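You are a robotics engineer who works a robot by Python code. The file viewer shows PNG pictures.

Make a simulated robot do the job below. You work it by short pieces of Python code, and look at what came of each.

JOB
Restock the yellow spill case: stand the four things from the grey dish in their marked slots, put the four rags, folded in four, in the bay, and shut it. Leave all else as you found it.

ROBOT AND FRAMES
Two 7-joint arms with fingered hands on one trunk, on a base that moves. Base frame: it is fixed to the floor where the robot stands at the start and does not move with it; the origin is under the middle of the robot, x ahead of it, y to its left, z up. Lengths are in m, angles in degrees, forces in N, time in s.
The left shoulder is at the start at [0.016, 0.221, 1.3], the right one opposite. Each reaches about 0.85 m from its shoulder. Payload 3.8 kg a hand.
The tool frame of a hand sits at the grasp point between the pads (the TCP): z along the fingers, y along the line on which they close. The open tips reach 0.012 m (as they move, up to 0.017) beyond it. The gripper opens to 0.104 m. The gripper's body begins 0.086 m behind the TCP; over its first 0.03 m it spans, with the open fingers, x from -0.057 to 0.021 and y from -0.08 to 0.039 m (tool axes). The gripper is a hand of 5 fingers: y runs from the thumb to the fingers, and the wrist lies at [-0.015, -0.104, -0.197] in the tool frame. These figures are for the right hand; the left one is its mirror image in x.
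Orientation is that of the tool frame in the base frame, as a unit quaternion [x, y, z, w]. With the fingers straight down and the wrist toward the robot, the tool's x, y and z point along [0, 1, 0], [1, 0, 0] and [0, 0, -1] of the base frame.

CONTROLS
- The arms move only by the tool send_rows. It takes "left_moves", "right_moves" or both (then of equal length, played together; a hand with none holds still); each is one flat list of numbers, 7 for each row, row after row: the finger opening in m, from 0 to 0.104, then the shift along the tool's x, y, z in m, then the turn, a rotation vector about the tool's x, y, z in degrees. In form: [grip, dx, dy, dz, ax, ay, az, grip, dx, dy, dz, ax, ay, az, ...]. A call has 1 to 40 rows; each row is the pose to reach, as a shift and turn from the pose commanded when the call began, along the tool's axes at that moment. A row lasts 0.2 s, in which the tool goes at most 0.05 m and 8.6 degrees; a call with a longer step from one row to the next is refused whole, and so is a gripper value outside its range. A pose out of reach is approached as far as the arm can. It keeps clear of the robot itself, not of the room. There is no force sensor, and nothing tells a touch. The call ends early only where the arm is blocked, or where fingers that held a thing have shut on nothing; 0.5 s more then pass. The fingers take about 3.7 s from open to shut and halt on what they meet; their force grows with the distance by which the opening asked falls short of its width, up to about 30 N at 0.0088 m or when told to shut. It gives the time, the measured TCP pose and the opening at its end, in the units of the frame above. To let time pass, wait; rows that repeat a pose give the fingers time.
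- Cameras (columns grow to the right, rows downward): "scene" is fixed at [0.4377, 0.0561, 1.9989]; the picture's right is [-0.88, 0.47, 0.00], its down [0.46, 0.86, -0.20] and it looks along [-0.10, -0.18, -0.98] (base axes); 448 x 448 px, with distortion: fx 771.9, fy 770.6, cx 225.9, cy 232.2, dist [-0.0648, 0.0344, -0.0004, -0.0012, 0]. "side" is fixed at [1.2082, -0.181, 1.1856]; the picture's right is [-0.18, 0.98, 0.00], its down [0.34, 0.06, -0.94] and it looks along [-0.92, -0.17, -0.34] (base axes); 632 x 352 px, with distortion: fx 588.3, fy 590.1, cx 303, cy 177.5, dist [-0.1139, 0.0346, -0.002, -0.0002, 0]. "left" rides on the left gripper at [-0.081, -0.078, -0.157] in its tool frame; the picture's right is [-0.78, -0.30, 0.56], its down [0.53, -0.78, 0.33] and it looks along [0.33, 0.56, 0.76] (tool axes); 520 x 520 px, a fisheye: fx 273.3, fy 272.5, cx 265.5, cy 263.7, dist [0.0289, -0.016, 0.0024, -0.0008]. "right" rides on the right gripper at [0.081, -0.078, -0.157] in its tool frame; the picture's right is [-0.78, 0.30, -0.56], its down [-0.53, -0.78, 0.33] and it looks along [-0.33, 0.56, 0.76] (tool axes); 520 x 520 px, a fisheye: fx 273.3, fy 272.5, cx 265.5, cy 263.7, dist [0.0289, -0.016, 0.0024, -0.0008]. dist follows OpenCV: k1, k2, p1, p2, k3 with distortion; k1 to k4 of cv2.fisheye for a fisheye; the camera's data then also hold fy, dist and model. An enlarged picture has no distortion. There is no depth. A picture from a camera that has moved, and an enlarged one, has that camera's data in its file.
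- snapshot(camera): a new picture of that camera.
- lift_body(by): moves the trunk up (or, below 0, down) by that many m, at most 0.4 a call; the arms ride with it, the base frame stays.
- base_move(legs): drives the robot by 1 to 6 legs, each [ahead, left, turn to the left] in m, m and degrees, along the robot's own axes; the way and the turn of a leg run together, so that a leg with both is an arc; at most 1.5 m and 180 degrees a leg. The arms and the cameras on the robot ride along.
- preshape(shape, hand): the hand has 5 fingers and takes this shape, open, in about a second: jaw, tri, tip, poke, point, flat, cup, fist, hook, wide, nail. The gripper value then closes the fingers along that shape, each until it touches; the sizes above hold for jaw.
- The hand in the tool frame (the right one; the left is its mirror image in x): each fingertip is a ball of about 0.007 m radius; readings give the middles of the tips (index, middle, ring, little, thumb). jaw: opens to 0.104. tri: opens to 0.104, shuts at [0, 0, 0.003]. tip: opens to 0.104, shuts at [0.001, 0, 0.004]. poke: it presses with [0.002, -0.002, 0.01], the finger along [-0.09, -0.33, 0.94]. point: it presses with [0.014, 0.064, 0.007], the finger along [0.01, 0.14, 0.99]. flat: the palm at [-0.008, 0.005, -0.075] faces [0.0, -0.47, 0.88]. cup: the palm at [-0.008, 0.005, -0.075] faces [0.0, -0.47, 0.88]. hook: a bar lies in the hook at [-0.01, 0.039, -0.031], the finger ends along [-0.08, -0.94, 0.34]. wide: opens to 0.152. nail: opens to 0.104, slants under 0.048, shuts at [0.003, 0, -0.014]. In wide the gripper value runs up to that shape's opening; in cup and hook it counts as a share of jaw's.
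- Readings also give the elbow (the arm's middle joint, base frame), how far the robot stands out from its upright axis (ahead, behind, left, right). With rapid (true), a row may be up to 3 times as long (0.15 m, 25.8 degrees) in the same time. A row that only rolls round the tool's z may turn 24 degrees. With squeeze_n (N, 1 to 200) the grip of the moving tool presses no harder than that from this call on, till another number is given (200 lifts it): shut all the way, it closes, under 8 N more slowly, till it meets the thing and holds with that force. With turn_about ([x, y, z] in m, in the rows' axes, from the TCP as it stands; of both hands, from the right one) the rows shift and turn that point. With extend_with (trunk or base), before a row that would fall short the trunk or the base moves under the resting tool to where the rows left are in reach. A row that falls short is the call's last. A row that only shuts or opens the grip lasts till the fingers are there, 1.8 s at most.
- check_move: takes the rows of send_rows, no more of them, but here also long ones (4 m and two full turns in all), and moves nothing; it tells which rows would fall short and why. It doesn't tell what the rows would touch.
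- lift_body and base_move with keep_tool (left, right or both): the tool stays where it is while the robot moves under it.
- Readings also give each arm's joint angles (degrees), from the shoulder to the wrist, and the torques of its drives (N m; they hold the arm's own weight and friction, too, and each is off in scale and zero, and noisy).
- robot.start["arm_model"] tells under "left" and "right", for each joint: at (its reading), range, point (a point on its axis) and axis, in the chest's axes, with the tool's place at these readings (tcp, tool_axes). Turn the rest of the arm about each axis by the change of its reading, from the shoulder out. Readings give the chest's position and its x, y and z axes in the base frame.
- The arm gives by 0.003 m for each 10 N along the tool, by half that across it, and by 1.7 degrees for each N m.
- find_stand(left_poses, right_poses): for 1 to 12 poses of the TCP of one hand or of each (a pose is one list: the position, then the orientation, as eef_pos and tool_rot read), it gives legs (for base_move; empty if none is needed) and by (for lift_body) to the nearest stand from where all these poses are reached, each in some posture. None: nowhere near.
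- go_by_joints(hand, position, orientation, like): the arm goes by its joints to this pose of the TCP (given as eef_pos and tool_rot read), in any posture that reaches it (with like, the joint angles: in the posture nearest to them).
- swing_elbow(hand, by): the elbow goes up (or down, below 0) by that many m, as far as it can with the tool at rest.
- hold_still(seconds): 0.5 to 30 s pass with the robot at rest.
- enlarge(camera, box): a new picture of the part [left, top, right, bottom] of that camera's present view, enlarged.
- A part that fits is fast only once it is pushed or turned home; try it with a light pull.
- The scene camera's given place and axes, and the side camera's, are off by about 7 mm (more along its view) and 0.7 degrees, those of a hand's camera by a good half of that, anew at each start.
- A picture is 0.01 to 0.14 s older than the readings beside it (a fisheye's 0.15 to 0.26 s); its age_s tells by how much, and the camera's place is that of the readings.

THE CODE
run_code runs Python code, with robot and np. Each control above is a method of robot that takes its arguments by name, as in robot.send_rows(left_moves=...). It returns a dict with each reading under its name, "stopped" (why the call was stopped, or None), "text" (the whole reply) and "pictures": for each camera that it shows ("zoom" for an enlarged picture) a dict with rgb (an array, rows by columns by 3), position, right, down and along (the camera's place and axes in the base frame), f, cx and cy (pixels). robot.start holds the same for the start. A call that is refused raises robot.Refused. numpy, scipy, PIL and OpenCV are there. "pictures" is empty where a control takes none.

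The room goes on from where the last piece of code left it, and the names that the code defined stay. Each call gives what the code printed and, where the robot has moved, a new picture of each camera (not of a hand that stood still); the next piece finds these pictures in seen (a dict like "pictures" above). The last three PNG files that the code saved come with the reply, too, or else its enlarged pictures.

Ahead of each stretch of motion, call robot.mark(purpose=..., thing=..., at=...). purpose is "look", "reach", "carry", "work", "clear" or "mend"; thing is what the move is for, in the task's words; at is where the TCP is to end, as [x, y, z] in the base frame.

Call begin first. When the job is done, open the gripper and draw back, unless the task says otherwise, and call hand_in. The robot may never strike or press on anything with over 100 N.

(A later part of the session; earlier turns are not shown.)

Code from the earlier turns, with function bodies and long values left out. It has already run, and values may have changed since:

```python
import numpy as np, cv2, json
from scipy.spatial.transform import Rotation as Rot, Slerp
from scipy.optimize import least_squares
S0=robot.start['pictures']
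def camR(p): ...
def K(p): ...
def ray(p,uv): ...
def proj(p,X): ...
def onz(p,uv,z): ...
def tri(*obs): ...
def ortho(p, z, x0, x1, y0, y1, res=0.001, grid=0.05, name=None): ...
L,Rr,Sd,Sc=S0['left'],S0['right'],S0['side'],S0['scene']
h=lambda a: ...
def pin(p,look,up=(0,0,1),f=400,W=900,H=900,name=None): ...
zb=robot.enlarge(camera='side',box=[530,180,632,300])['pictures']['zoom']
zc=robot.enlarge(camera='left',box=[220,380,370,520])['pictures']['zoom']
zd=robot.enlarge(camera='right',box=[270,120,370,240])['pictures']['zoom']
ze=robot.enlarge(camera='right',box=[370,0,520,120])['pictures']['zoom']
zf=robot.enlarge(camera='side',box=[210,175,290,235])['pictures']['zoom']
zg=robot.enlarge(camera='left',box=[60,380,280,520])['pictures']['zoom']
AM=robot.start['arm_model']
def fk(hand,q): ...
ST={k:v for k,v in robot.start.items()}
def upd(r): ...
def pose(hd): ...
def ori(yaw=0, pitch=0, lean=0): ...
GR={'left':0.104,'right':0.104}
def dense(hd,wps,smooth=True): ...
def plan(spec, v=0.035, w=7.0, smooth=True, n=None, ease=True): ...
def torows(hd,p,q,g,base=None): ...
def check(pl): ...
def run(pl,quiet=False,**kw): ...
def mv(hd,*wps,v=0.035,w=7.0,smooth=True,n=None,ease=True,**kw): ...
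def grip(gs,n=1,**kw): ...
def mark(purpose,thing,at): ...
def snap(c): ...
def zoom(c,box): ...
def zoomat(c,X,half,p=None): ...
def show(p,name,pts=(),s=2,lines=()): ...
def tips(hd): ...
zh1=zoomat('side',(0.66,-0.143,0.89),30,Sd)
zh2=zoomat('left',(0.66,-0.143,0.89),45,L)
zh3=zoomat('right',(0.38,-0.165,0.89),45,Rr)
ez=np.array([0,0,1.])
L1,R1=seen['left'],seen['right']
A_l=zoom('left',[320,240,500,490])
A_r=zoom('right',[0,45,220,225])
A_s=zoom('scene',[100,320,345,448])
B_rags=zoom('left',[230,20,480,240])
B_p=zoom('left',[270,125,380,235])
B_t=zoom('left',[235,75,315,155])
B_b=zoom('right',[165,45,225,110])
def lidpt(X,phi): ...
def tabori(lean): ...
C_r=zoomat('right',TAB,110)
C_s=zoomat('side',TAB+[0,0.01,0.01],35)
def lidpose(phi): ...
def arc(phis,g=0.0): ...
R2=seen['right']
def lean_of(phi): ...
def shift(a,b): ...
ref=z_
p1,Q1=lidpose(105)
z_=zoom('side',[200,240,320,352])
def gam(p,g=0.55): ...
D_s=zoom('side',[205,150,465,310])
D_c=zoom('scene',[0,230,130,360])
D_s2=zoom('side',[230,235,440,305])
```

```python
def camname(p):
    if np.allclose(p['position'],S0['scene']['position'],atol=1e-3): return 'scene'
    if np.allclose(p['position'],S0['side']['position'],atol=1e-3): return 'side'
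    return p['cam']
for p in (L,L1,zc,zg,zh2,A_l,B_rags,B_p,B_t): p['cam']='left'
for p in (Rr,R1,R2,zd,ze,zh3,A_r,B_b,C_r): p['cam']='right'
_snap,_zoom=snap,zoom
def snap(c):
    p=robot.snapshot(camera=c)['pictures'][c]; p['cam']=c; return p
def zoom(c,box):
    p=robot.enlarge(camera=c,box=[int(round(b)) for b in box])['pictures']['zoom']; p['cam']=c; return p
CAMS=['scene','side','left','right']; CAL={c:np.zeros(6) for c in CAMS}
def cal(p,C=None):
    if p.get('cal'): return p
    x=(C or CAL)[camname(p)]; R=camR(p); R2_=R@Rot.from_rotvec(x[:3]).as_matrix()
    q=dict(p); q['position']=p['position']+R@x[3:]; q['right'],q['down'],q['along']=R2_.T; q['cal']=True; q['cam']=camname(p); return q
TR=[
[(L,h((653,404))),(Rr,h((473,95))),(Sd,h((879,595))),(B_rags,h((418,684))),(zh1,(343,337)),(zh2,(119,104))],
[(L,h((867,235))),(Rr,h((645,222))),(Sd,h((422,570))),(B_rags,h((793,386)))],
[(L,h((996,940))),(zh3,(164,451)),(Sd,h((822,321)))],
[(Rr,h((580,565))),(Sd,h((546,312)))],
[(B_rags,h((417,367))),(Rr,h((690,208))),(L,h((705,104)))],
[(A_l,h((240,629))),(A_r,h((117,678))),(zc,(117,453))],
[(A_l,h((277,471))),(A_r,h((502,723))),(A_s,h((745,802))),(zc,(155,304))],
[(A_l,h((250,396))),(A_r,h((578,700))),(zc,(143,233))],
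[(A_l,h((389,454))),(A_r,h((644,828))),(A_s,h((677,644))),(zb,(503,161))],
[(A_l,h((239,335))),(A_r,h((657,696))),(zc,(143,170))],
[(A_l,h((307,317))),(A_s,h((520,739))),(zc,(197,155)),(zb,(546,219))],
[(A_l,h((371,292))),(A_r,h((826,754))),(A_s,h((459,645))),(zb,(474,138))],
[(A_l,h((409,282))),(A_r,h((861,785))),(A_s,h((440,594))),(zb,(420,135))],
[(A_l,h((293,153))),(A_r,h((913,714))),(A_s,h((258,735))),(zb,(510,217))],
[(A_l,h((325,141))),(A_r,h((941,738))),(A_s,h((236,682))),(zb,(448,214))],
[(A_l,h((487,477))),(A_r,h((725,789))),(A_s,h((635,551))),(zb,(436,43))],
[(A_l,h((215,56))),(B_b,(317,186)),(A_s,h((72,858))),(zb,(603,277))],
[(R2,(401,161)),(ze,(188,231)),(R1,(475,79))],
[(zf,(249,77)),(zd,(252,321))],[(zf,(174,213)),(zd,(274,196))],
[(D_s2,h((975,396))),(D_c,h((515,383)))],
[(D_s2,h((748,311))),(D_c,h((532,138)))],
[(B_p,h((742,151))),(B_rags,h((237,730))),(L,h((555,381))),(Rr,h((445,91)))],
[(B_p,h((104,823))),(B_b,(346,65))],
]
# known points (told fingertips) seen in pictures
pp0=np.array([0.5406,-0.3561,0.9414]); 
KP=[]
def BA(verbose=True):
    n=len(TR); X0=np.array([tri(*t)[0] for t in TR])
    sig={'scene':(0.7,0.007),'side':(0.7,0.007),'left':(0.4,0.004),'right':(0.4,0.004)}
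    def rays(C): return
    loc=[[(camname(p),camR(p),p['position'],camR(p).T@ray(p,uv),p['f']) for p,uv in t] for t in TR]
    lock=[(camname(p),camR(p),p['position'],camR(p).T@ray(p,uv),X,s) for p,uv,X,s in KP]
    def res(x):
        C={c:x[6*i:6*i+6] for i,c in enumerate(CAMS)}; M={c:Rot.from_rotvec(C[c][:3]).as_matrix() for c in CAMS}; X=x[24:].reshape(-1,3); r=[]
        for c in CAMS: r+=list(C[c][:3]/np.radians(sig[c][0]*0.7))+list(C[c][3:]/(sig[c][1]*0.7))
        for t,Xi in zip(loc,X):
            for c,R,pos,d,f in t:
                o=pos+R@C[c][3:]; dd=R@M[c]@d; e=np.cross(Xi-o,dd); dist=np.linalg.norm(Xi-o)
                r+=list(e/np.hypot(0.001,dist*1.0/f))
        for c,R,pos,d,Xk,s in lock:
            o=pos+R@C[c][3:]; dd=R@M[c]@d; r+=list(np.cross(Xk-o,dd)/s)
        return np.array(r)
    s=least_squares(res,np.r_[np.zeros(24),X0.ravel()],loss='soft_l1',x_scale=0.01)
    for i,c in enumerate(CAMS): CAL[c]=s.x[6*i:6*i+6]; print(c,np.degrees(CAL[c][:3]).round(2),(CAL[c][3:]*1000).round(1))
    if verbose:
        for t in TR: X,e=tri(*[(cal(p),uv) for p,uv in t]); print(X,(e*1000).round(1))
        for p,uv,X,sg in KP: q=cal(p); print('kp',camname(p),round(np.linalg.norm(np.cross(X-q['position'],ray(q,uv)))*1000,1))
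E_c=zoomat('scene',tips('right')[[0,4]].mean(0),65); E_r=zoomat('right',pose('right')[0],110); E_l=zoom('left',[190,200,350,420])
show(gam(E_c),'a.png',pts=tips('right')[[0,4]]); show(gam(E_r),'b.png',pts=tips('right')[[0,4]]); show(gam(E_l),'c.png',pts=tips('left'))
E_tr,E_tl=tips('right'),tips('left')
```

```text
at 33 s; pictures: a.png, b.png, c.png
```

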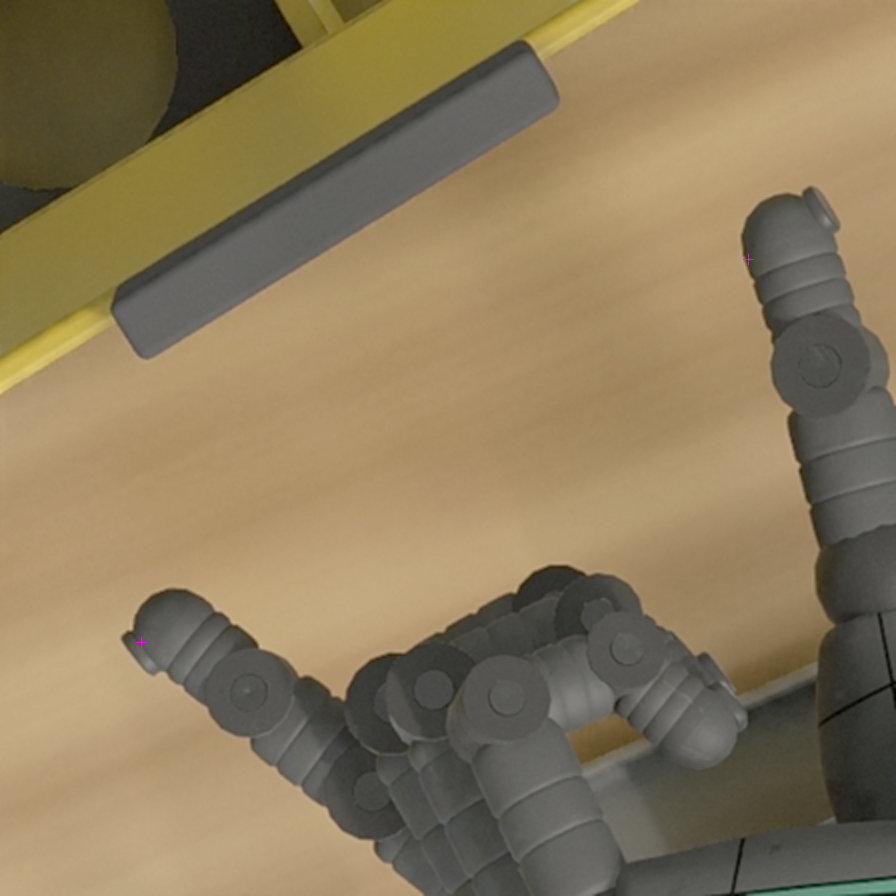

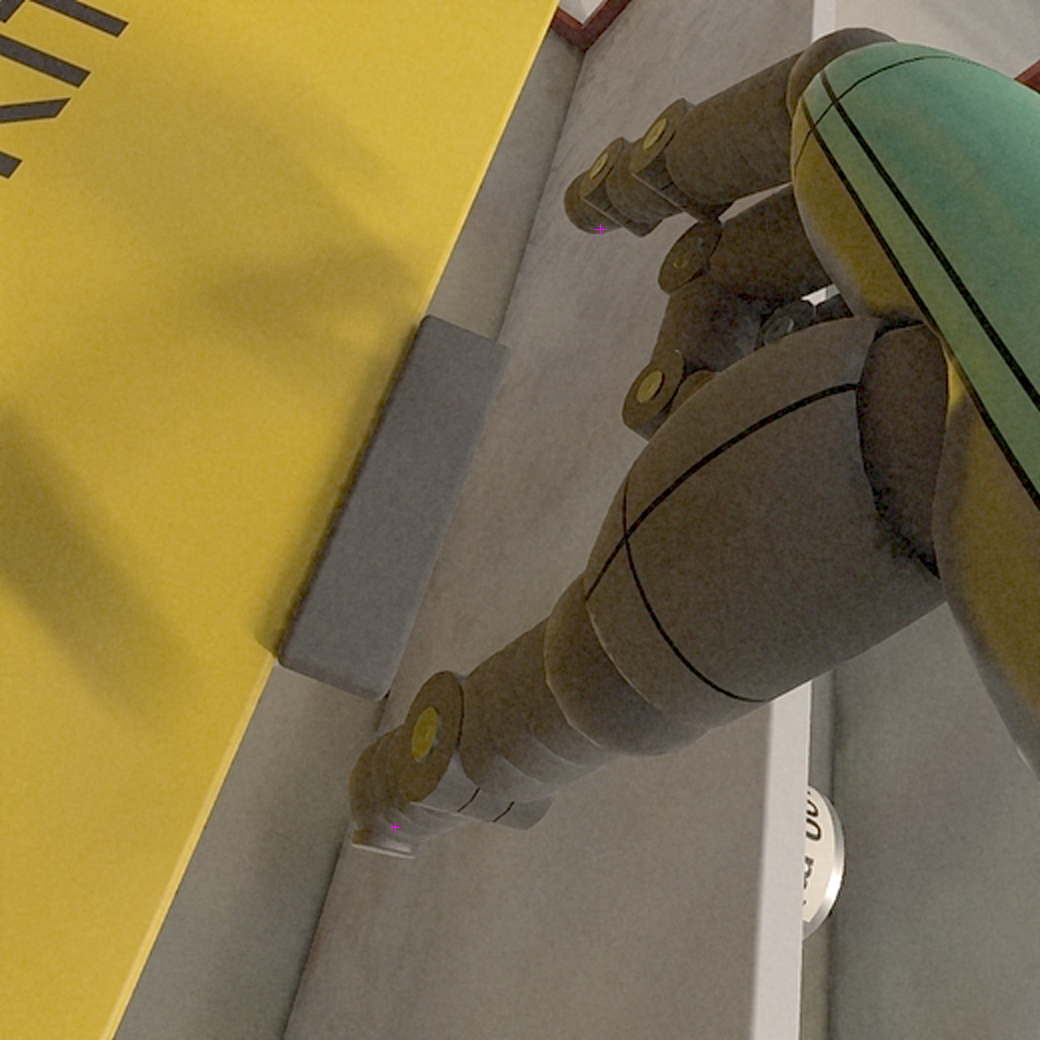

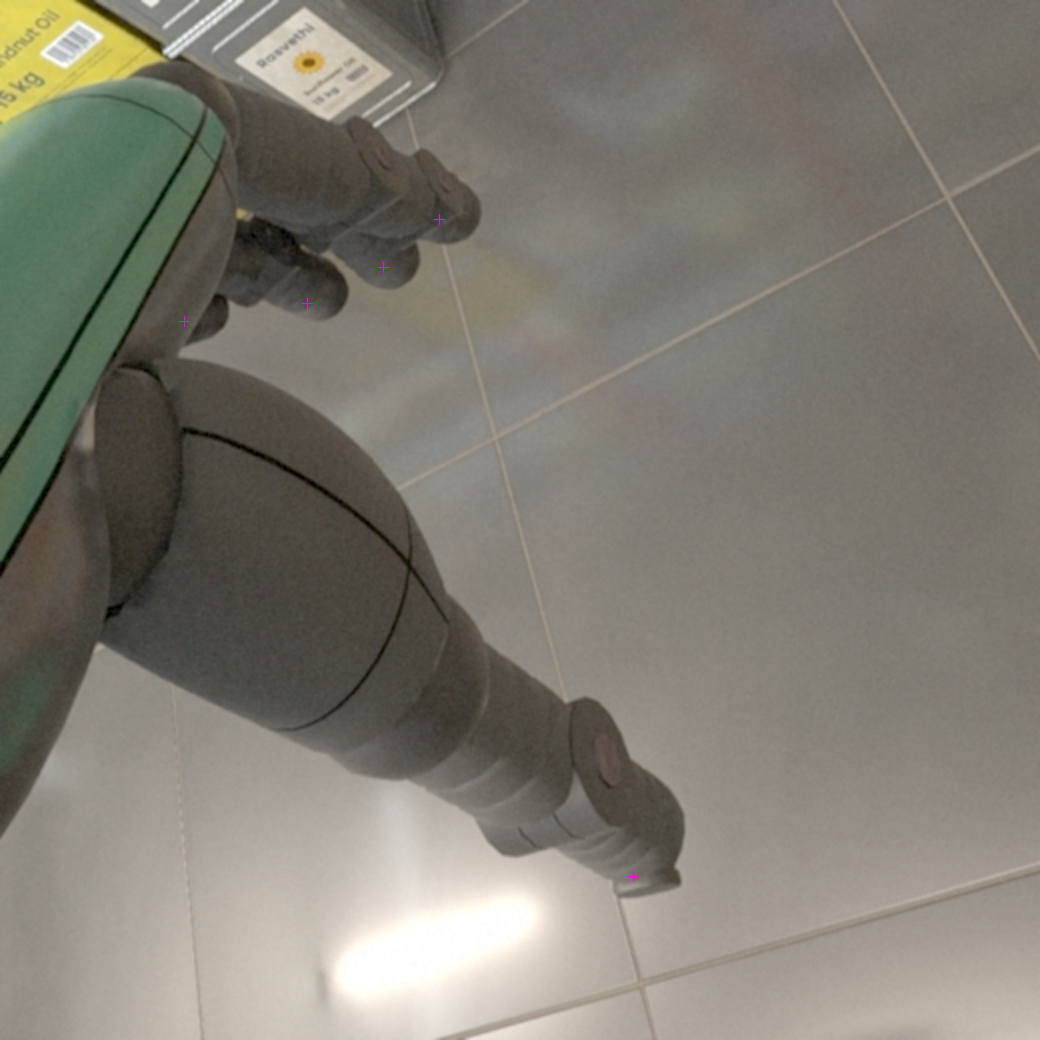

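```python
KP=[(E_c,h((173,629)),E_tr[0],0.002),(E_c,h((789,240)),E_tr[4],0.002),(E_r,h((593,205)),E_tr[0],0.001),(E_r,h((392,795)),E_tr[4],0.001),
(E_l,h((450,210)),E_tl[0],0.001),(E_l,h((388,257)),E_tl[1],0.001),(E_l,h((318,290)),E_tl[2],0.001),(E_l,h((638,835)),E_tl[4],0.001)]
TR+=[[(E_c,h((146,359))),(E_r,h((510,346)))],[(E_c,h((561,101))),(E_r,h((380,699)))]]
# index tip beside the tab in the side camera
Rg=tabori(40); KP.append((C_s,h((466,590)),np.array([0.5364,-0.3857,0.8998])+Rg.apply([-0.0002,0.047,0.005]),0.002))
BA()
```

```text
scene [-0.26 -0.29 -0.3 ] [-3.1  0.9 13.5]
side [-0.02  0.    0.11] [-0.1 -2.3 -3.9]
left [-0.25 -0.04 -0.01] [-1.1  1.2 -6.3]
right [0.   0.11 0.1 ] [ 0.5  4.7 -1.7]
[ 0.7216 -0.1405  0.8951] [0.5 0.6 0.3 0.9 0.7 0.3]
[ 0.7387 -0.358   0.8964] [0.5 1.1 0.9 1. ]
[ 0.3161 -0.1728  0.8929] [1.9 1.8 2. ]
[ 0.3324 -0.3925  0.8952] [0.4 0.4]
[ 1.1892 -0.4672  0.8133] [1.2 1.7 2.8]
[0.3087 0.245  0.7964] [0.4 0.4 0.3]
[0.3788 0.1743 0.8121] [1.  1.  0.3 0.5]
[0.4172 0.1705 0.813 ] [0.6 0.3 0.7]
[0.3738 0.1074 0.8125] [0.4 0.5 0.8 0.6]
[0.4519 0.1582 0.8138] [1.1 0.9 0.8]
[0.448  0.1084 0.816 ] [2.  1.6 2.2 2.3]
[0.4518 0.0654 0.8587] [1.  0.5 0.4 1.3]
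[0.4498 0.044  0.8577] [0.9 1.3 0.8 1.1]
[0.5364 0.0586 0.8588] [0.2 1.3 0.6 1.1]
[0.5349 0.0367 0.8585] [1.2 0.6 0.5 1.7]
[0.374  0.0655 0.8755] [0.8 0.7 0.2 0.5]
[0.6179 0.0662 0.8782] [0.7 0.5 0.8 0.5]
[ 1.1823 -0.4774  1.2574] [2.1 1.7 2.8]
[ 0.4986 -0.4005  0.9018] [0.3 0.3]
[ 0.5771 -0.3942  0.9019] [0.1 0.1]
[ 0.5758 -0.1877  0.8296] [0.7 0.7]
[ 0.5486 -0.2361  0.8297] [0.2 0.2]
[ 0.8944 -0.0657  0.8099] [1.1 1.7 1.1 0.4]
[0.8465 0.1415 0.8096] [0.1 0.1]
[ 0.5488 -0.0751  1.1243] [0.7 0.7]
[ 0.4692 -0.0814  1.1253] [0.3 0.3]
kp scene 1.6
kp scene 0.9
kp right 0.6
kp right 0.6
kp left 0.6
kp left 1.0
kp left 0.3
kp left 0.6
kp side 2.1
at 33 s; pictures: none, as the robot has not moved
```

```python
cs,cs2,cc=cal(D_s),cal(D_s2),cal(D_c)
cor={k:onz(cs,h(v),0.892) for k,v in dict(nr=(381,40),nl=(978,60),fr=(119,598),fl=(1116,656)).items()}
print(cor)
d=cor['fl']-cor['nl']+cor['fr']-cor['nr']; CY=np.degrees(np.arctan2(d[1],d[0])); print('yaw',CY, np.degrees(np.arctan2(-(cor['fl']-cor['fr'])[0],(cor['fl']-cor['fr'])[1])))
CC=np.mean(list(cor.values()),0); CC[2]=0
cu=np.array([np.cos(np.radians(CY)),np.sin(np.radians(CY)),0]); cv_=np.array([-cu[1],cu[0],0])
def toC(X): X=np.array(X)-CC; return np.stack([X@cu,X@cv_,X[...,2]],-1).round(4)
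def frC(u,v,z): return CC+u*cu+v*cv_+z*ez
print('CC',CC,{k:toC(v) for k,v in cor.items()})
zf_=0.8296
for k,v in dict(scr_nr=(214,378),scr_nl=(281,381),br_nr=(486,368),br_nl=(624,377),div_r=(167,235),div_l=(1147,286),pw_l=(1116,404),pw_r=(833,388),pw_n=(965,328),pw_f=(985,469)).items(): print(k,toC(onz(cs2,h(v),zf_)))
for k,v in dict(pw1=(387,385),pw2=(644,383),pw3=(515,255),pw4=(515,512),dg1=(61,607),dg2=(239,605),dg3=(150,516),dg4=(150,695)).items(): print(k,toC(onz(cc,h(v),zf_)))
print('divider top z',[toC(onz(cs,h((290,290)),z)) for z in (0.87,0.875,0.88)],'bay floor',[toC(onz(cs,h((390,252)),z)) for z in (0.798,0.802,0.806)])
ca=cal(A_s)
print('jar dia',np.linalg.norm(onz(ca,h((566,551)),0.8755)-onz(ca,h((704,551)),0.8755)),'cap',np.linalg.norm(onz(ca,h((40,858)),0.878)-onz(ca,h((105,858)),0.878)))
cb=cal(zb); print('jar bottom',onz(cb,(410,172),0.801), 'lid lower edge', )
F_b=zoom('side',[585,265,632,350]); show(F_b,'a.png')
print('lid top corners',tri((cal(snap('scene')),(267,211)),(cal(snap('side')),(464,26))))
```

```text
{'nr': array([ 0.3384, -0.3824,  0.892 ]), 'nl': array([ 0.323 , -0.1656,  0.892 ]), 'fr': array([ 0.7352, -0.3529,  0.892 ]), 'fl': array([ 0.72  , -0.1347,  0.892 ])}
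yaw 4.343628876258774 3.9708658572365696
CC [ 0.5291 -0.2589  0.    ] {'nr': array([-0.1995, -0.1087,  0.892 ]), 'nl': array([-0.1985,  0.1087,  0.892 ]), 'fr': array([ 0.1983, -0.1094,  0.892 ]), 'fl': array([0.1997, 0.1094, 0.892 ])}
scr_nr [ 0.061  -0.0869  0.8296]
scr_nl [ 0.0608 -0.073   0.8296]
br_nr [ 0.0512 -0.0317  0.8296]
br_nl [ 0.052  -0.0032  0.8296]
div_r [-0.0006 -0.1078  0.8296]
div_l [0.0012 0.1067 0.8296]
pw_l [0.0527 0.0963 0.8296]
pw_r [0.0521 0.0394 0.8296]
pw_n [0.024  0.0671 0.8296]
pw_f [0.0807 0.069  0.8296]
pw1 [0.0759 0.0519 0.8296]
pw2 [0.0277 0.0819 0.8296]
pw3 [0.0374 0.0419 0.8296]
pw4 [0.0661 0.0914 0.8296]
dg1 [0.1606 0.0562 0.8296]
dg2 [0.1274 0.0767 0.8296]
dg3 [0.1344 0.0492 0.8296]
dg4 [0.1535 0.0834 0.8296]
divider top z [array([-0.0213, -0.111 ,  0.87  ]), array([-0.0102, -0.1089,  0.875 ]), array([ 0.0009, -0.1067,  0.88  ])] bay floor [array([-0.2206, -0.1098,  0.798 ]), array([-0.2114, -0.1084,  0.802 ]), array([-0.2021, -0.107 ,  0.806 ])]
jar dia 0.05370794456364823 cap 0.024754437664091335
jar bottom [0.3715 0.0649 0.801 ] lid lower edge
lid top corners (array([ 0.3052, -0.1056,  1.103 ]), array([0.0006, 0.0006]))
at 33 s; pictures: a.png
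```

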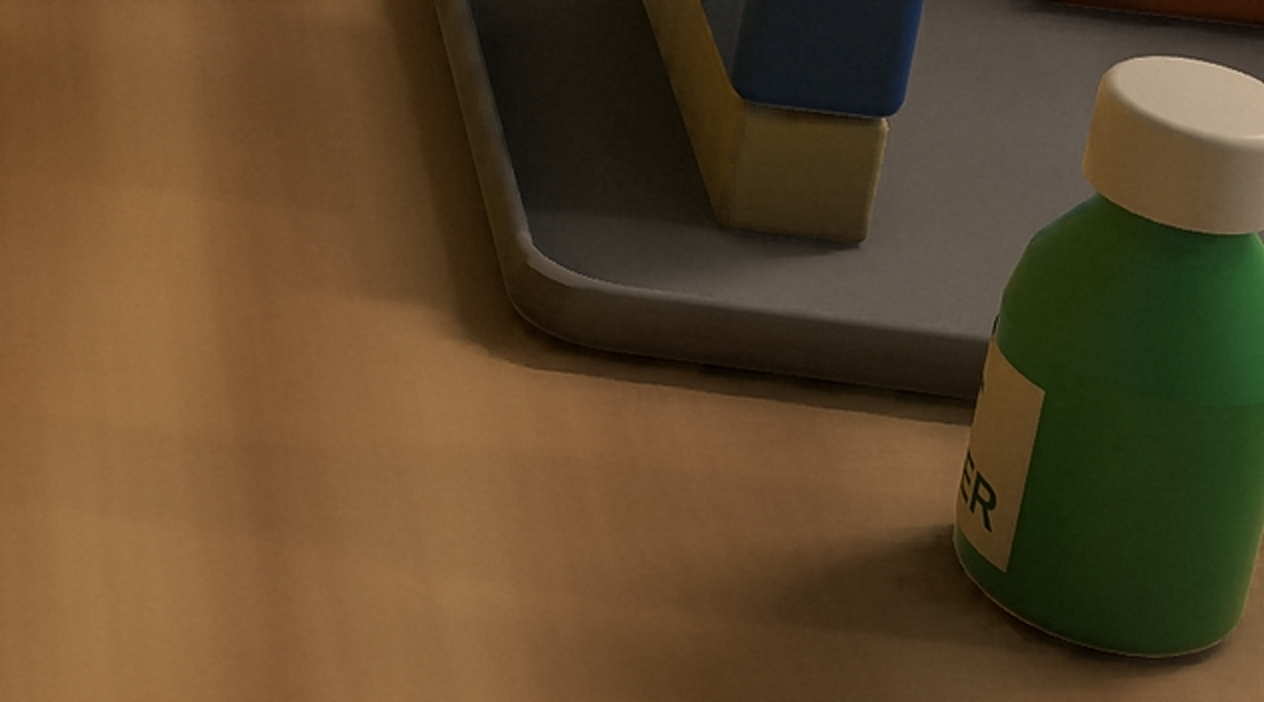

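```python
sc=cal(snap('scene'))
ortho(sc,0.0,-0.6,0.4,-0.8,0.4,res=0.0015,grid=0.1,name='a.png')
G_l=zoom('left',[150,330,520,520]); show(gam(cal(G_l)),'b.png')
G_s=zoom('side',[280,0,632,230]); show(gam(G_s),'c.png')
```

```text
at 33 s; pictures: a.png, b.png, c.png
```

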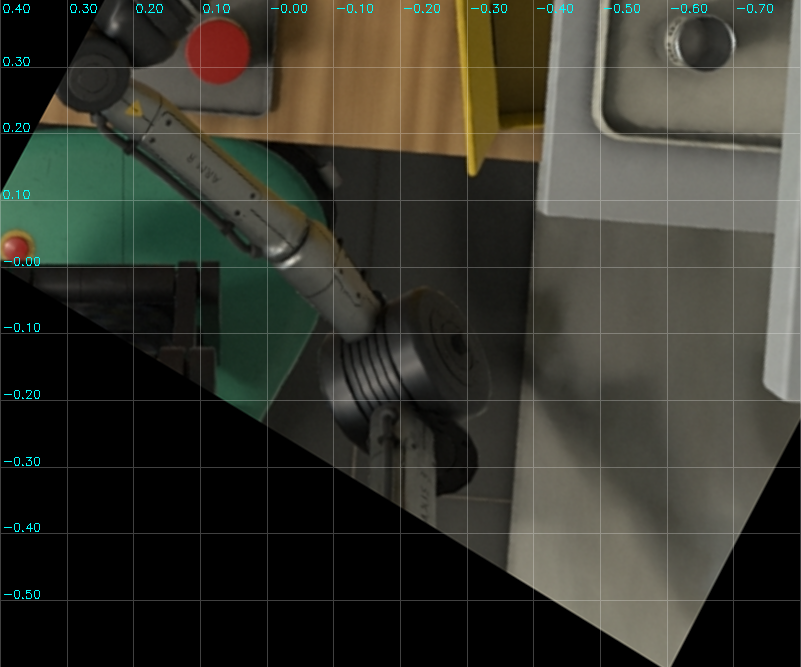

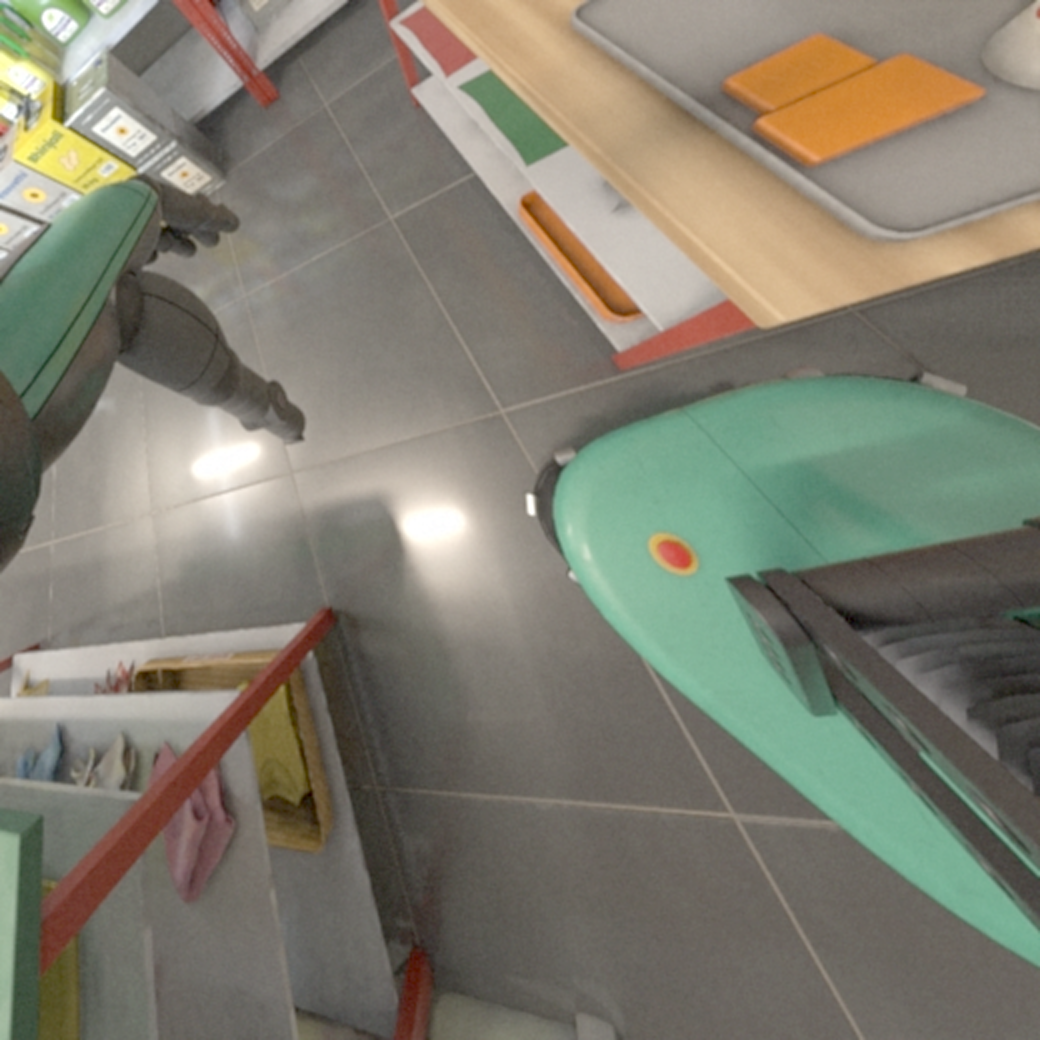

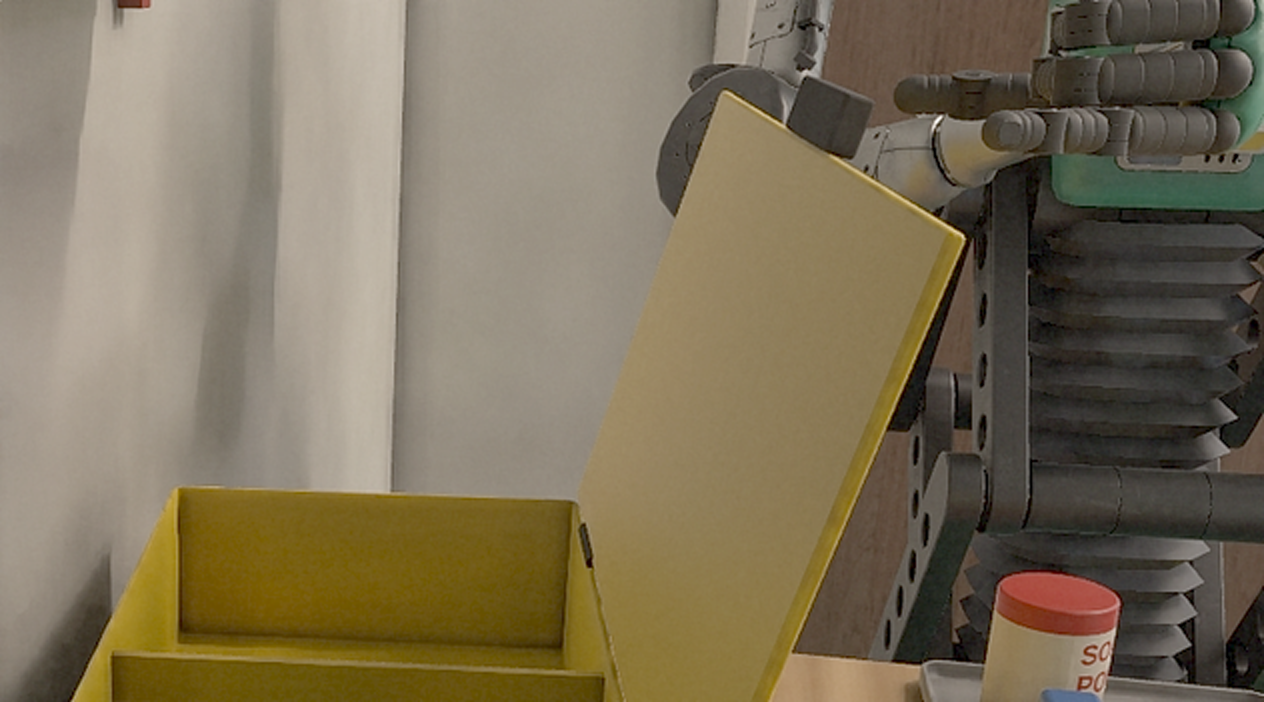

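```python
g=cal(G_s)
for uv in ((400,200),(275,200)):
    d=ray(g,h(uv)); o=g['position']; t=(-0.392-0.068*o[0]-o[1])/(d[1]+0.068*d[0]); print(o+t*d)
gl=cal(G_l); print([onz(gl,h(u),0).round(3) for u in ((330,612),(420,952),(620,368),(860,1030),(610,1020),(270,100),(222,185))])
WR={'left':np.array([0.015,-0.1045,-0.1972]),'right':np.array([-0.015,-0.1045,-0.1972])}
CAMP={'left':np.array([-0.081,-0.078,-0.157]),'right':np.array([0.081,-0.078,-0.157])}
def chest(): return np.array(ST['chest position']),np.array(ST['chest axes']).T
def shoulder(hd):
    c,R=chest(); return c+R@np.array(AM[hd]['point'][1])
def hand_pts(hd,p,R):
    m=1 if hd=='right' else -1
    P={'wrist':WR[hd],'cam':CAMP[hd],'idxknuckle':[m*0.02,0.045,-0.065],'littleknuckle':[-m*0.055,0.04,-0.06],'thumbbase':[0,-0.06,-0.08]}
    return {k:p+R.apply(v) for k,v in P.items()}
JAR=np.array([0.3735,0.0653,0.8755]); SL={'jar':(0.052,0.0675),'bottle':(0.144,0.0665),'brush':(0.098,-0.0175),'scraper':(0.098,-0.080)}
for yaw,lean in ((4,-10),(15,-10),(20,-8),(10,-15)):
    R=ori(yaw,0,lean); p=frC(*SL['jar'],0.864)
    print(yaw,lean,{k:(toC(v),round(0.111+0.287*(v[2]-0.892)-toC(v)[1],3)) for k,v in hand_pts('right',p,R).items()})
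```

```text
[-0.5951 -0.3515  0.9033]
[-0.0364 -0.3895  0.9893]
[array([0.049, 1.047, 0.   ]), array([-0.429,  1.086,  0.   ]), array([0.315, 0.171, 0.   ]), array([-0.454,  0.481,  0.   ]), array([-0.472,  0.793,  0.   ]), array([1.774, 0.517, 0.   ]), array([1.523, 0.901, 0.   ])]
4 -10 {'wrist': (array([-0.0528,  0.0191,  1.0556]), np.float64(0.139)), 'cam': (array([-0.0257,  0.1205,  1.0327]), np.float64(0.031)), 'idxknuckle': (array([0.097 , 0.0756, 0.9315]), np.float64(0.047)), 'littleknuckle': (array([0.0916, 0.0027, 0.9135]), np.float64(0.114)), 'thumbbase': (array([-0.0081,  0.054 ,  0.9428]), np.float64(0.072))}
15 -10 {'wrist': (array([-0.0416,  0.    ,  1.0556]), np.float64(0.158)), 'cam': (array([-0.0344,  0.1047,  1.0327]), np.float64(0.047)), 'idxknuckle': (array([0.0947, 0.0841, 0.9315]), np.float64(0.038)), 'littleknuckle': (array([0.1033, 0.0114, 0.9135]), np.float64(0.106)), 'thumbbase': (array([-0.0044,  0.0428,  0.9428]), np.float64(0.083))}
20 -8 {'wrist': (array([-0.0372, -0.0014,  1.0572]), np.float64(0.16)), 'cam': (array([-0.0389,  0.1026,  1.0307]), np.float64(0.048)), 'idxknuckle': (array([0.0924, 0.09  , 0.9312]), np.float64(0.032)), 'littleknuckle': (array([0.1075, 0.0178, 0.9158]), np.float64(0.1)), 'thumbbase': (array([-0.0028,  0.0406,  0.9432]), np.float64(0.085))}
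10 -15 {'wrist': (array([-0.0455, -0.008 ,  1.0506]), np.float64(0.165)), 'cam': (array([-0.0293,  0.0972,  1.0366]), np.float64(0.055)), 'idxknuckle': (array([0.0965, 0.0744, 0.932 ]), np.float64(0.048)), 'littleknuckle': (array([0.0986, 0.0031, 0.9077]), np.float64(0.112)), 'thumbbase': (array([-0.0057,  0.041 ,  0.9413]), np.float64(0.084))}
at 33 s; pictures: none, as the robot has not moved
```

```python
def base_to(*goals,**kw):
    x,y,th=ST['robot x, y, heading']; legs=[]
    for g in goals:
        gx,gy,gth=g; c,s=np.cos(np.radians(th)),np.sin(np.radians(th)); dx,dy=gx-x,gy-y
        assert abs(gth-th)<3 or np.hypot(dx,dy)<1e-6 or kw.get('arc')
        legs.append([float(c*dx+s*dy),float(-s*dx+c*dy),float(gth-th)]); x,y,th=gx,gy,gth
    kw.pop('arc',None)
    r=upd(robot.base_move(legs=legs,**kw)); print('base',ST['robot x, y, heading'],'R',ST['right_eef_pos'],'L',ST['left_eef_pos']); return r
def shape(s,hd):
    r=upd(robot.preshape(shape=s,hand=hd)); GR[hd]=0.152 if s=='wide' else 0.104; print(hd,s,ST[hd+'_grip_width'],ST[hd+'_fingertips']); return r
mark('reach','powder jar',JAR+[0,0,-0.011])
base_to((-0.14,0.21,0))
r=upd(robot.lift_body(by=-0.10)); print(ST['chest position'],ST['chest axes'],ST['right_eef_pos'],ST['left_eef_pos'],ST['stands out'])
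shape('tri','right')
RJ=ori(10,0,-11)
pre=JAR+RJ.apply([0.002,0,-0.035])
pl=plan({'right':[((0.36,0.03,0.985),ori(7,0,40),0.095),(pre,RJ,0.078)]},w=8); check(pl)
```

```text
base [-0.1464, 0.2091, 0.2] R [0.3629, -0.0274, 1.118] L [0.2561, 0.4894, 1.0002]
[-0.147, 0.2072, 1.1993] [[0.9958, 0.0006, -0.0915], [-0.0006, 1.0, 0.0], [0.0915, 0.0, 0.9958]] [0.3622, -0.0275, 1.0191] [0.2556, 0.4891, 0.9019] [0.57, 0.37, 0.58, 0.33]
right tri 0.0952 [[0.0081, 0.055, 0.004], [-0.0086, 0.0545, 0.0034], [-0.0251, -0.007, -0.0552], [-0.0355, -0.007, -0.0621], [-0.0005, -0.059, 0.002]]
every row is in reach
right fingertips at the last pose, as now bent (base frame): [[0.426, 0.078, 0.908], [0.433, 0.062, 0.905], [0.373, 0.024, 0.96], [0.375, 0.012, 0.965], [0.316, 0.05, 0.908]]
at 38 s; pictures: scene, right, left, side
```

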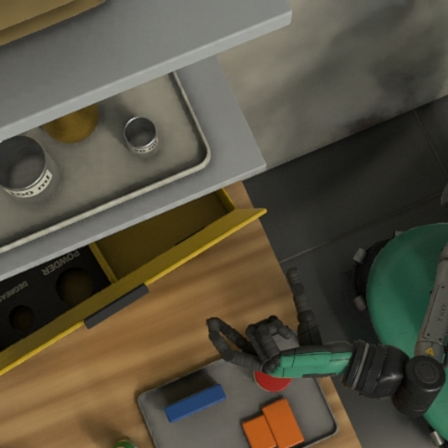

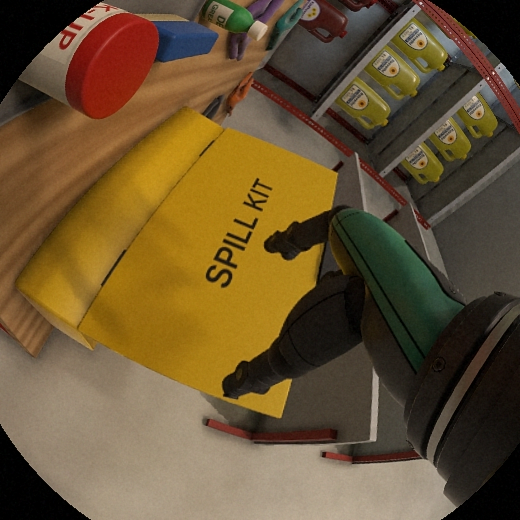

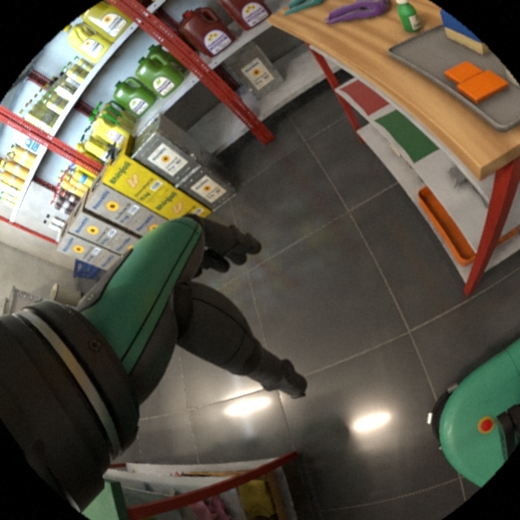

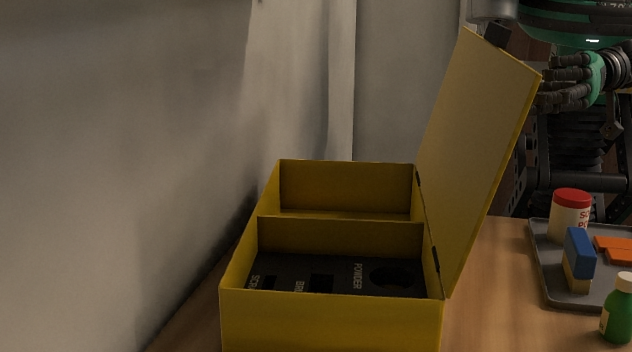

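```python
r=run(pl)
def cyl(c,rad,n=24): return [np.array(c)+rad*np.array([np.cos(a),np.sin(a),0]) for a in np.linspace(0,2*np.pi,n+1)]
zr=cal(zoomat('right',JAR,120)); zs=cal(zoomat('side',JAR+[0,0,0.01],50))
show(gam(zr),'a.png',pts=tips('right')[[0,1,4]],lines=[cyl(JAR,0.027)]); show(gam(zs),'b.png',pts=tips('right')[[0,1,4]],lines=[cyl(JAR,0.027)],s=1); print(ST['right_fingertips'])
```

```text
right rows 14 at [0.375  0.0596 0.9106] err mm [ 0.7 -1.1  0.4] deg 0.1 grip 0.078 elbow [0.0051, -0.059, 0.9291] q [22.1, 9.5, -6.2, 111.3, 21.4, -89.0, 7.7]
[[0.0091, 0.0459, 0.0042], [-0.0082, 0.0457, 0.0051], [-0.0251, -0.007, -0.0552], [-0.0355, -0.007, -0.0621], [-0.0003, -0.047, 0.0026]]
at 43 s; pictures: scene, right, side, a.png, b.png
```

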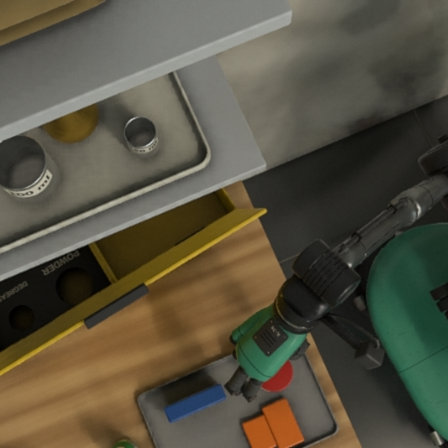

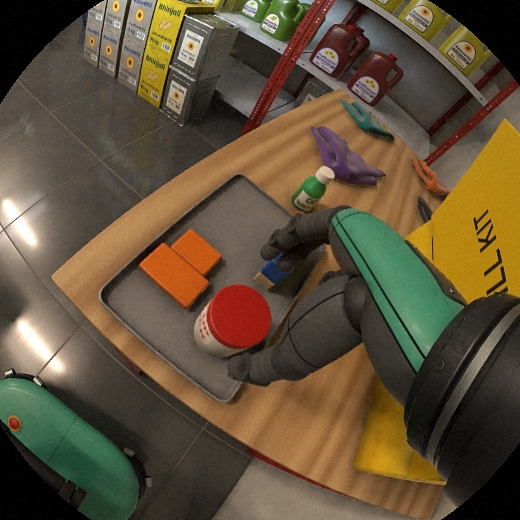

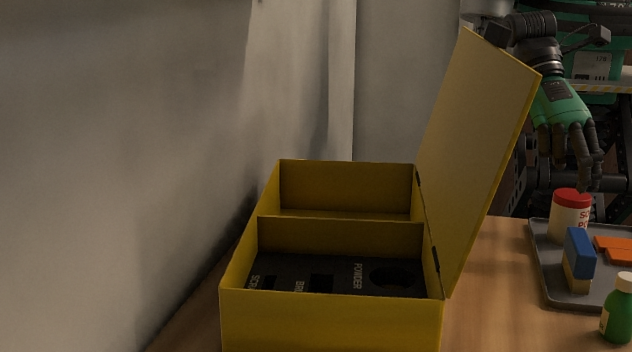

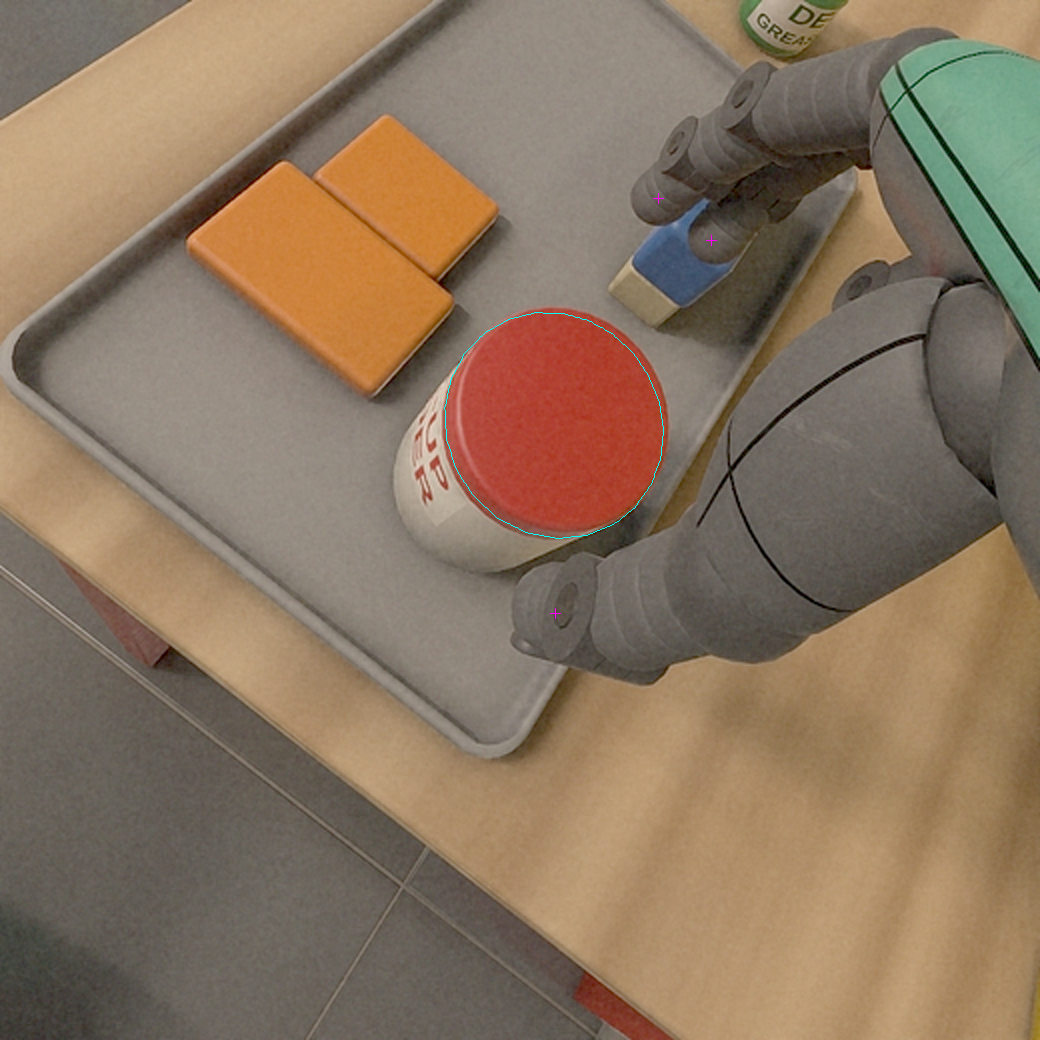

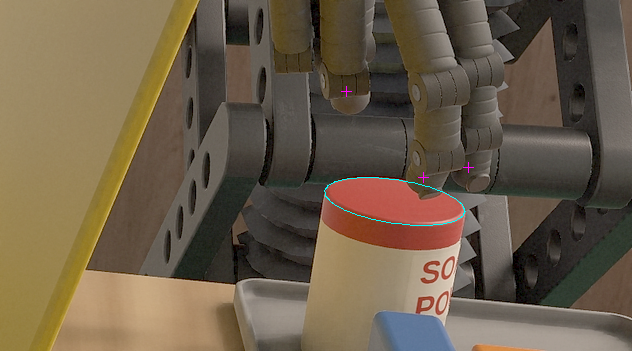

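```python
g=np.array([JAR[0]+0.0005,JAR[1],0.866])-RJ.apply([0,0,0.004])
mark('reach','powder jar',g)
r=mv('right',(g,RJ,0.07),v=0.02)
r=grip({'right':0.0},squeeze_n=14); print(ST['right_fingertips'])
gJ=pose('right')
mark('carry','powder jar',frC(*SL['jar'],0.87))
r=mv('right',(gJ[0]+[-0.003,0,0.04],),((0.30,0.02,0.955),),((0.215,-0.06,0.95),),v=0.03)
print(ST['right_fingertips'])
zr=cal(zoomat('right',pose('right')[0]+[0,0,-0.03],110))
def held(X,g0):  # where a point of the held thing is now
    p,R=pose('right'); return p+R.apply(g0[1].inv().apply(np.array(X)-g0[0]))
show(gam(zr),'a.png',pts=tips('right')[[0,1,4]],lines=[held(cyl(JAR,0.027),gJ),held(cyl(JAR-[0,0,0.0745],0.0265),gJ)])
```

```text
right rows 4 at [0.3742 0.0645 0.8689] err mm [ 0.1 -0.  -1. ] deg 0.1 grip 0.0697 elbow [-0.0121, -0.0731, 0.9249] q [18.7, 12.6, -9.4, 108.6, 22.4, -81.3, 9.4]
{'right': 0.0462}
[[0.0095, 0.03, 0.0046], [-0.0091, 0.0295, 0.0035], [-0.0243, -0.007, -0.0584], [-0.0364, -0.0068, -0.0652], [-0.0001, -0.0324, 0.0038]]
right rows 10 at [ 0.2143 -0.0598  0.9501] err mm [-0.7  0.2  0.1] deg 0.3 grip 0.0457 elbow [-0.1248, -0.114, 0.921] q [-4.1, 17.6, 24.2, 141.8, 44.5, -100.0, 0.9]
[[0.0095, 0.03, 0.0046], [-0.0091, 0.0295, 0.0035], [-0.0248, -0.0043, -0.0649], [-0.0369, -0.006, -0.071], [-0.0001, -0.0324, 0.0038]]
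at 49 s; pictures: scene, right, side, a.png
```

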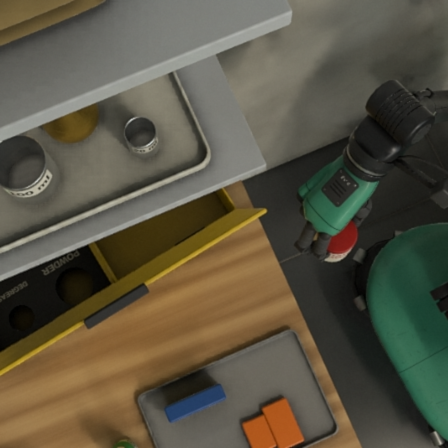

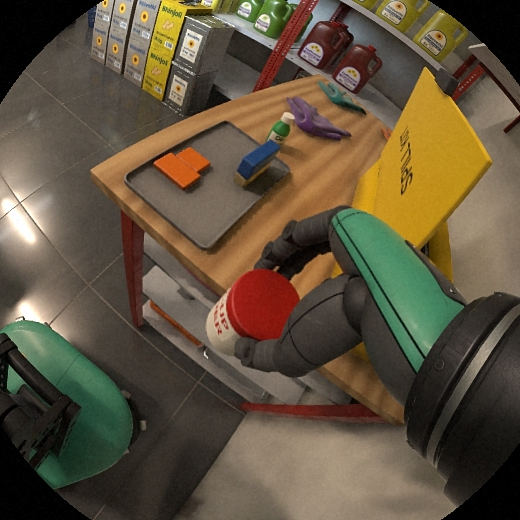

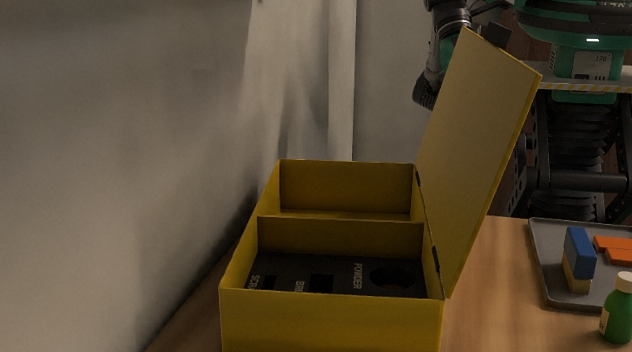

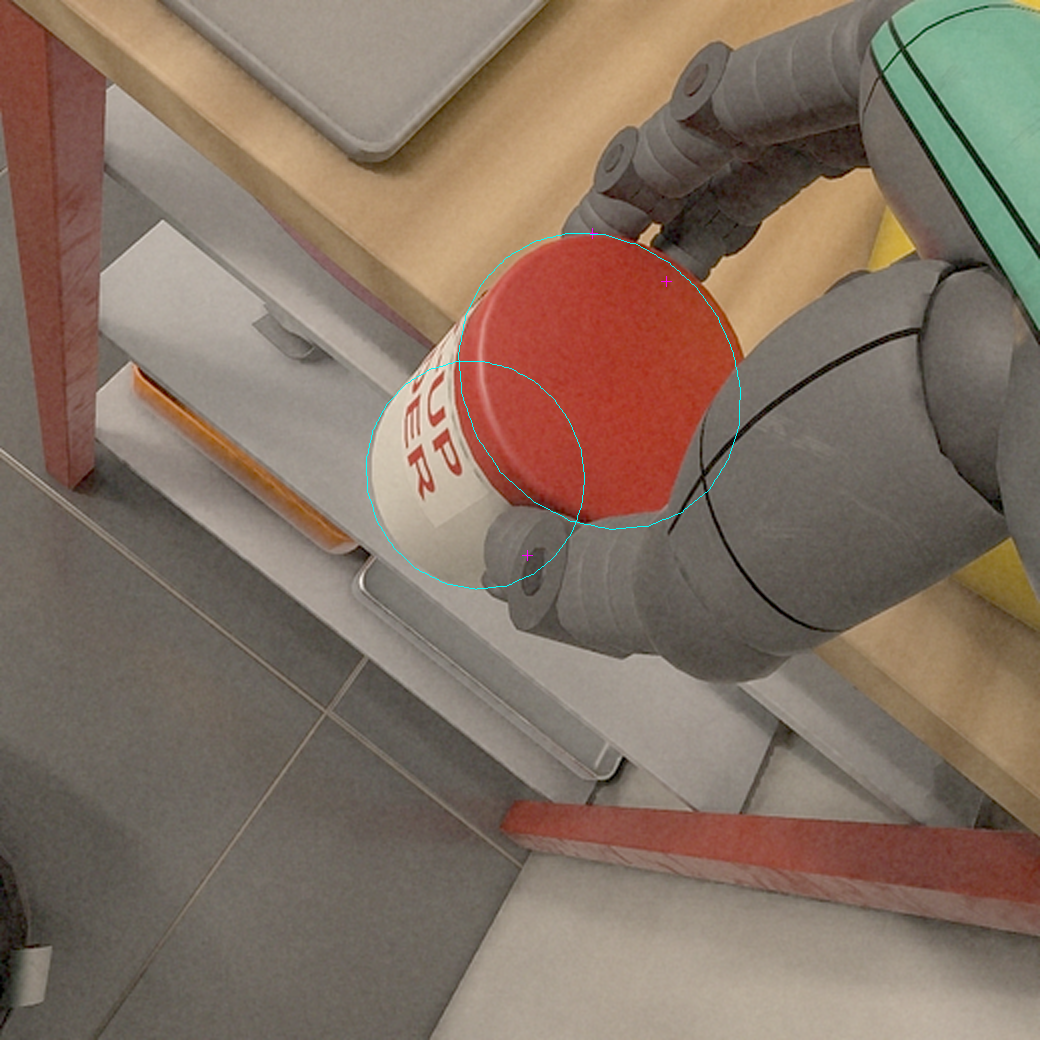

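```python
mark('carry','powder jar',frC(*SL['jar'],0.87))
base_to((-0.146,0.06,0),(-0.09,0.06,0))
RJ2=ori(12,0,-11)
def tcp_for(X_held,X_goal,R,g0): return np.array(X_goal)-R.apply(g0[1].inv().apply(np.array(X_held)-g0[0]))
JB=JAR-[0,0,0.0745]
hov=tcp_for(JB,frC(*SL['jar'],0.845),RJ2,gJ)
p=pose('right')[0]
pl=plan({'right':[((p[0]+0.012,p[1],0.972),None),((0.40,-0.215,0.977),RJ2),((hov[0]-0.015,hov[1]-0.004,0.968),),(hov,)]},v=[0.02,0.04,0.04,0.02]); check(pl)
print(np.c_[pl['right'][0]].round(3))
```

```text
base [-0.0882, 0.0605, -0.0] R [0.2711, -0.2105, 0.9489] L [0.3133, 0.3386, 0.8997]
every row is in reach
right fingertips at the last pose, as now bent (base frame): [[0.601, -0.173, 0.913], [0.606, -0.19, 0.909], [0.578, -0.226, 0.974], [0.579, -0.239, 0.977], [0.543, -0.195, 0.912]]
[[ 0.272 -0.21   0.956]
 [ 0.282 -0.21   0.972]
 [ 0.307 -0.211  0.975]
 [ 0.351 -0.214  0.976]
 [ 0.396 -0.215  0.977]
 [ 0.439 -0.213  0.977]
 [ 0.487 -0.206  0.975]
 [ 0.53  -0.199  0.973]
 [ 0.558 -0.193  0.969]
 [ 0.567 -0.191  0.962]
 [ 0.573 -0.189  0.944]
 [ 0.576 -0.189  0.922]
 [ 0.577 -0.188  0.913]]
at 51 s; pictures: scene, right, left, side
```

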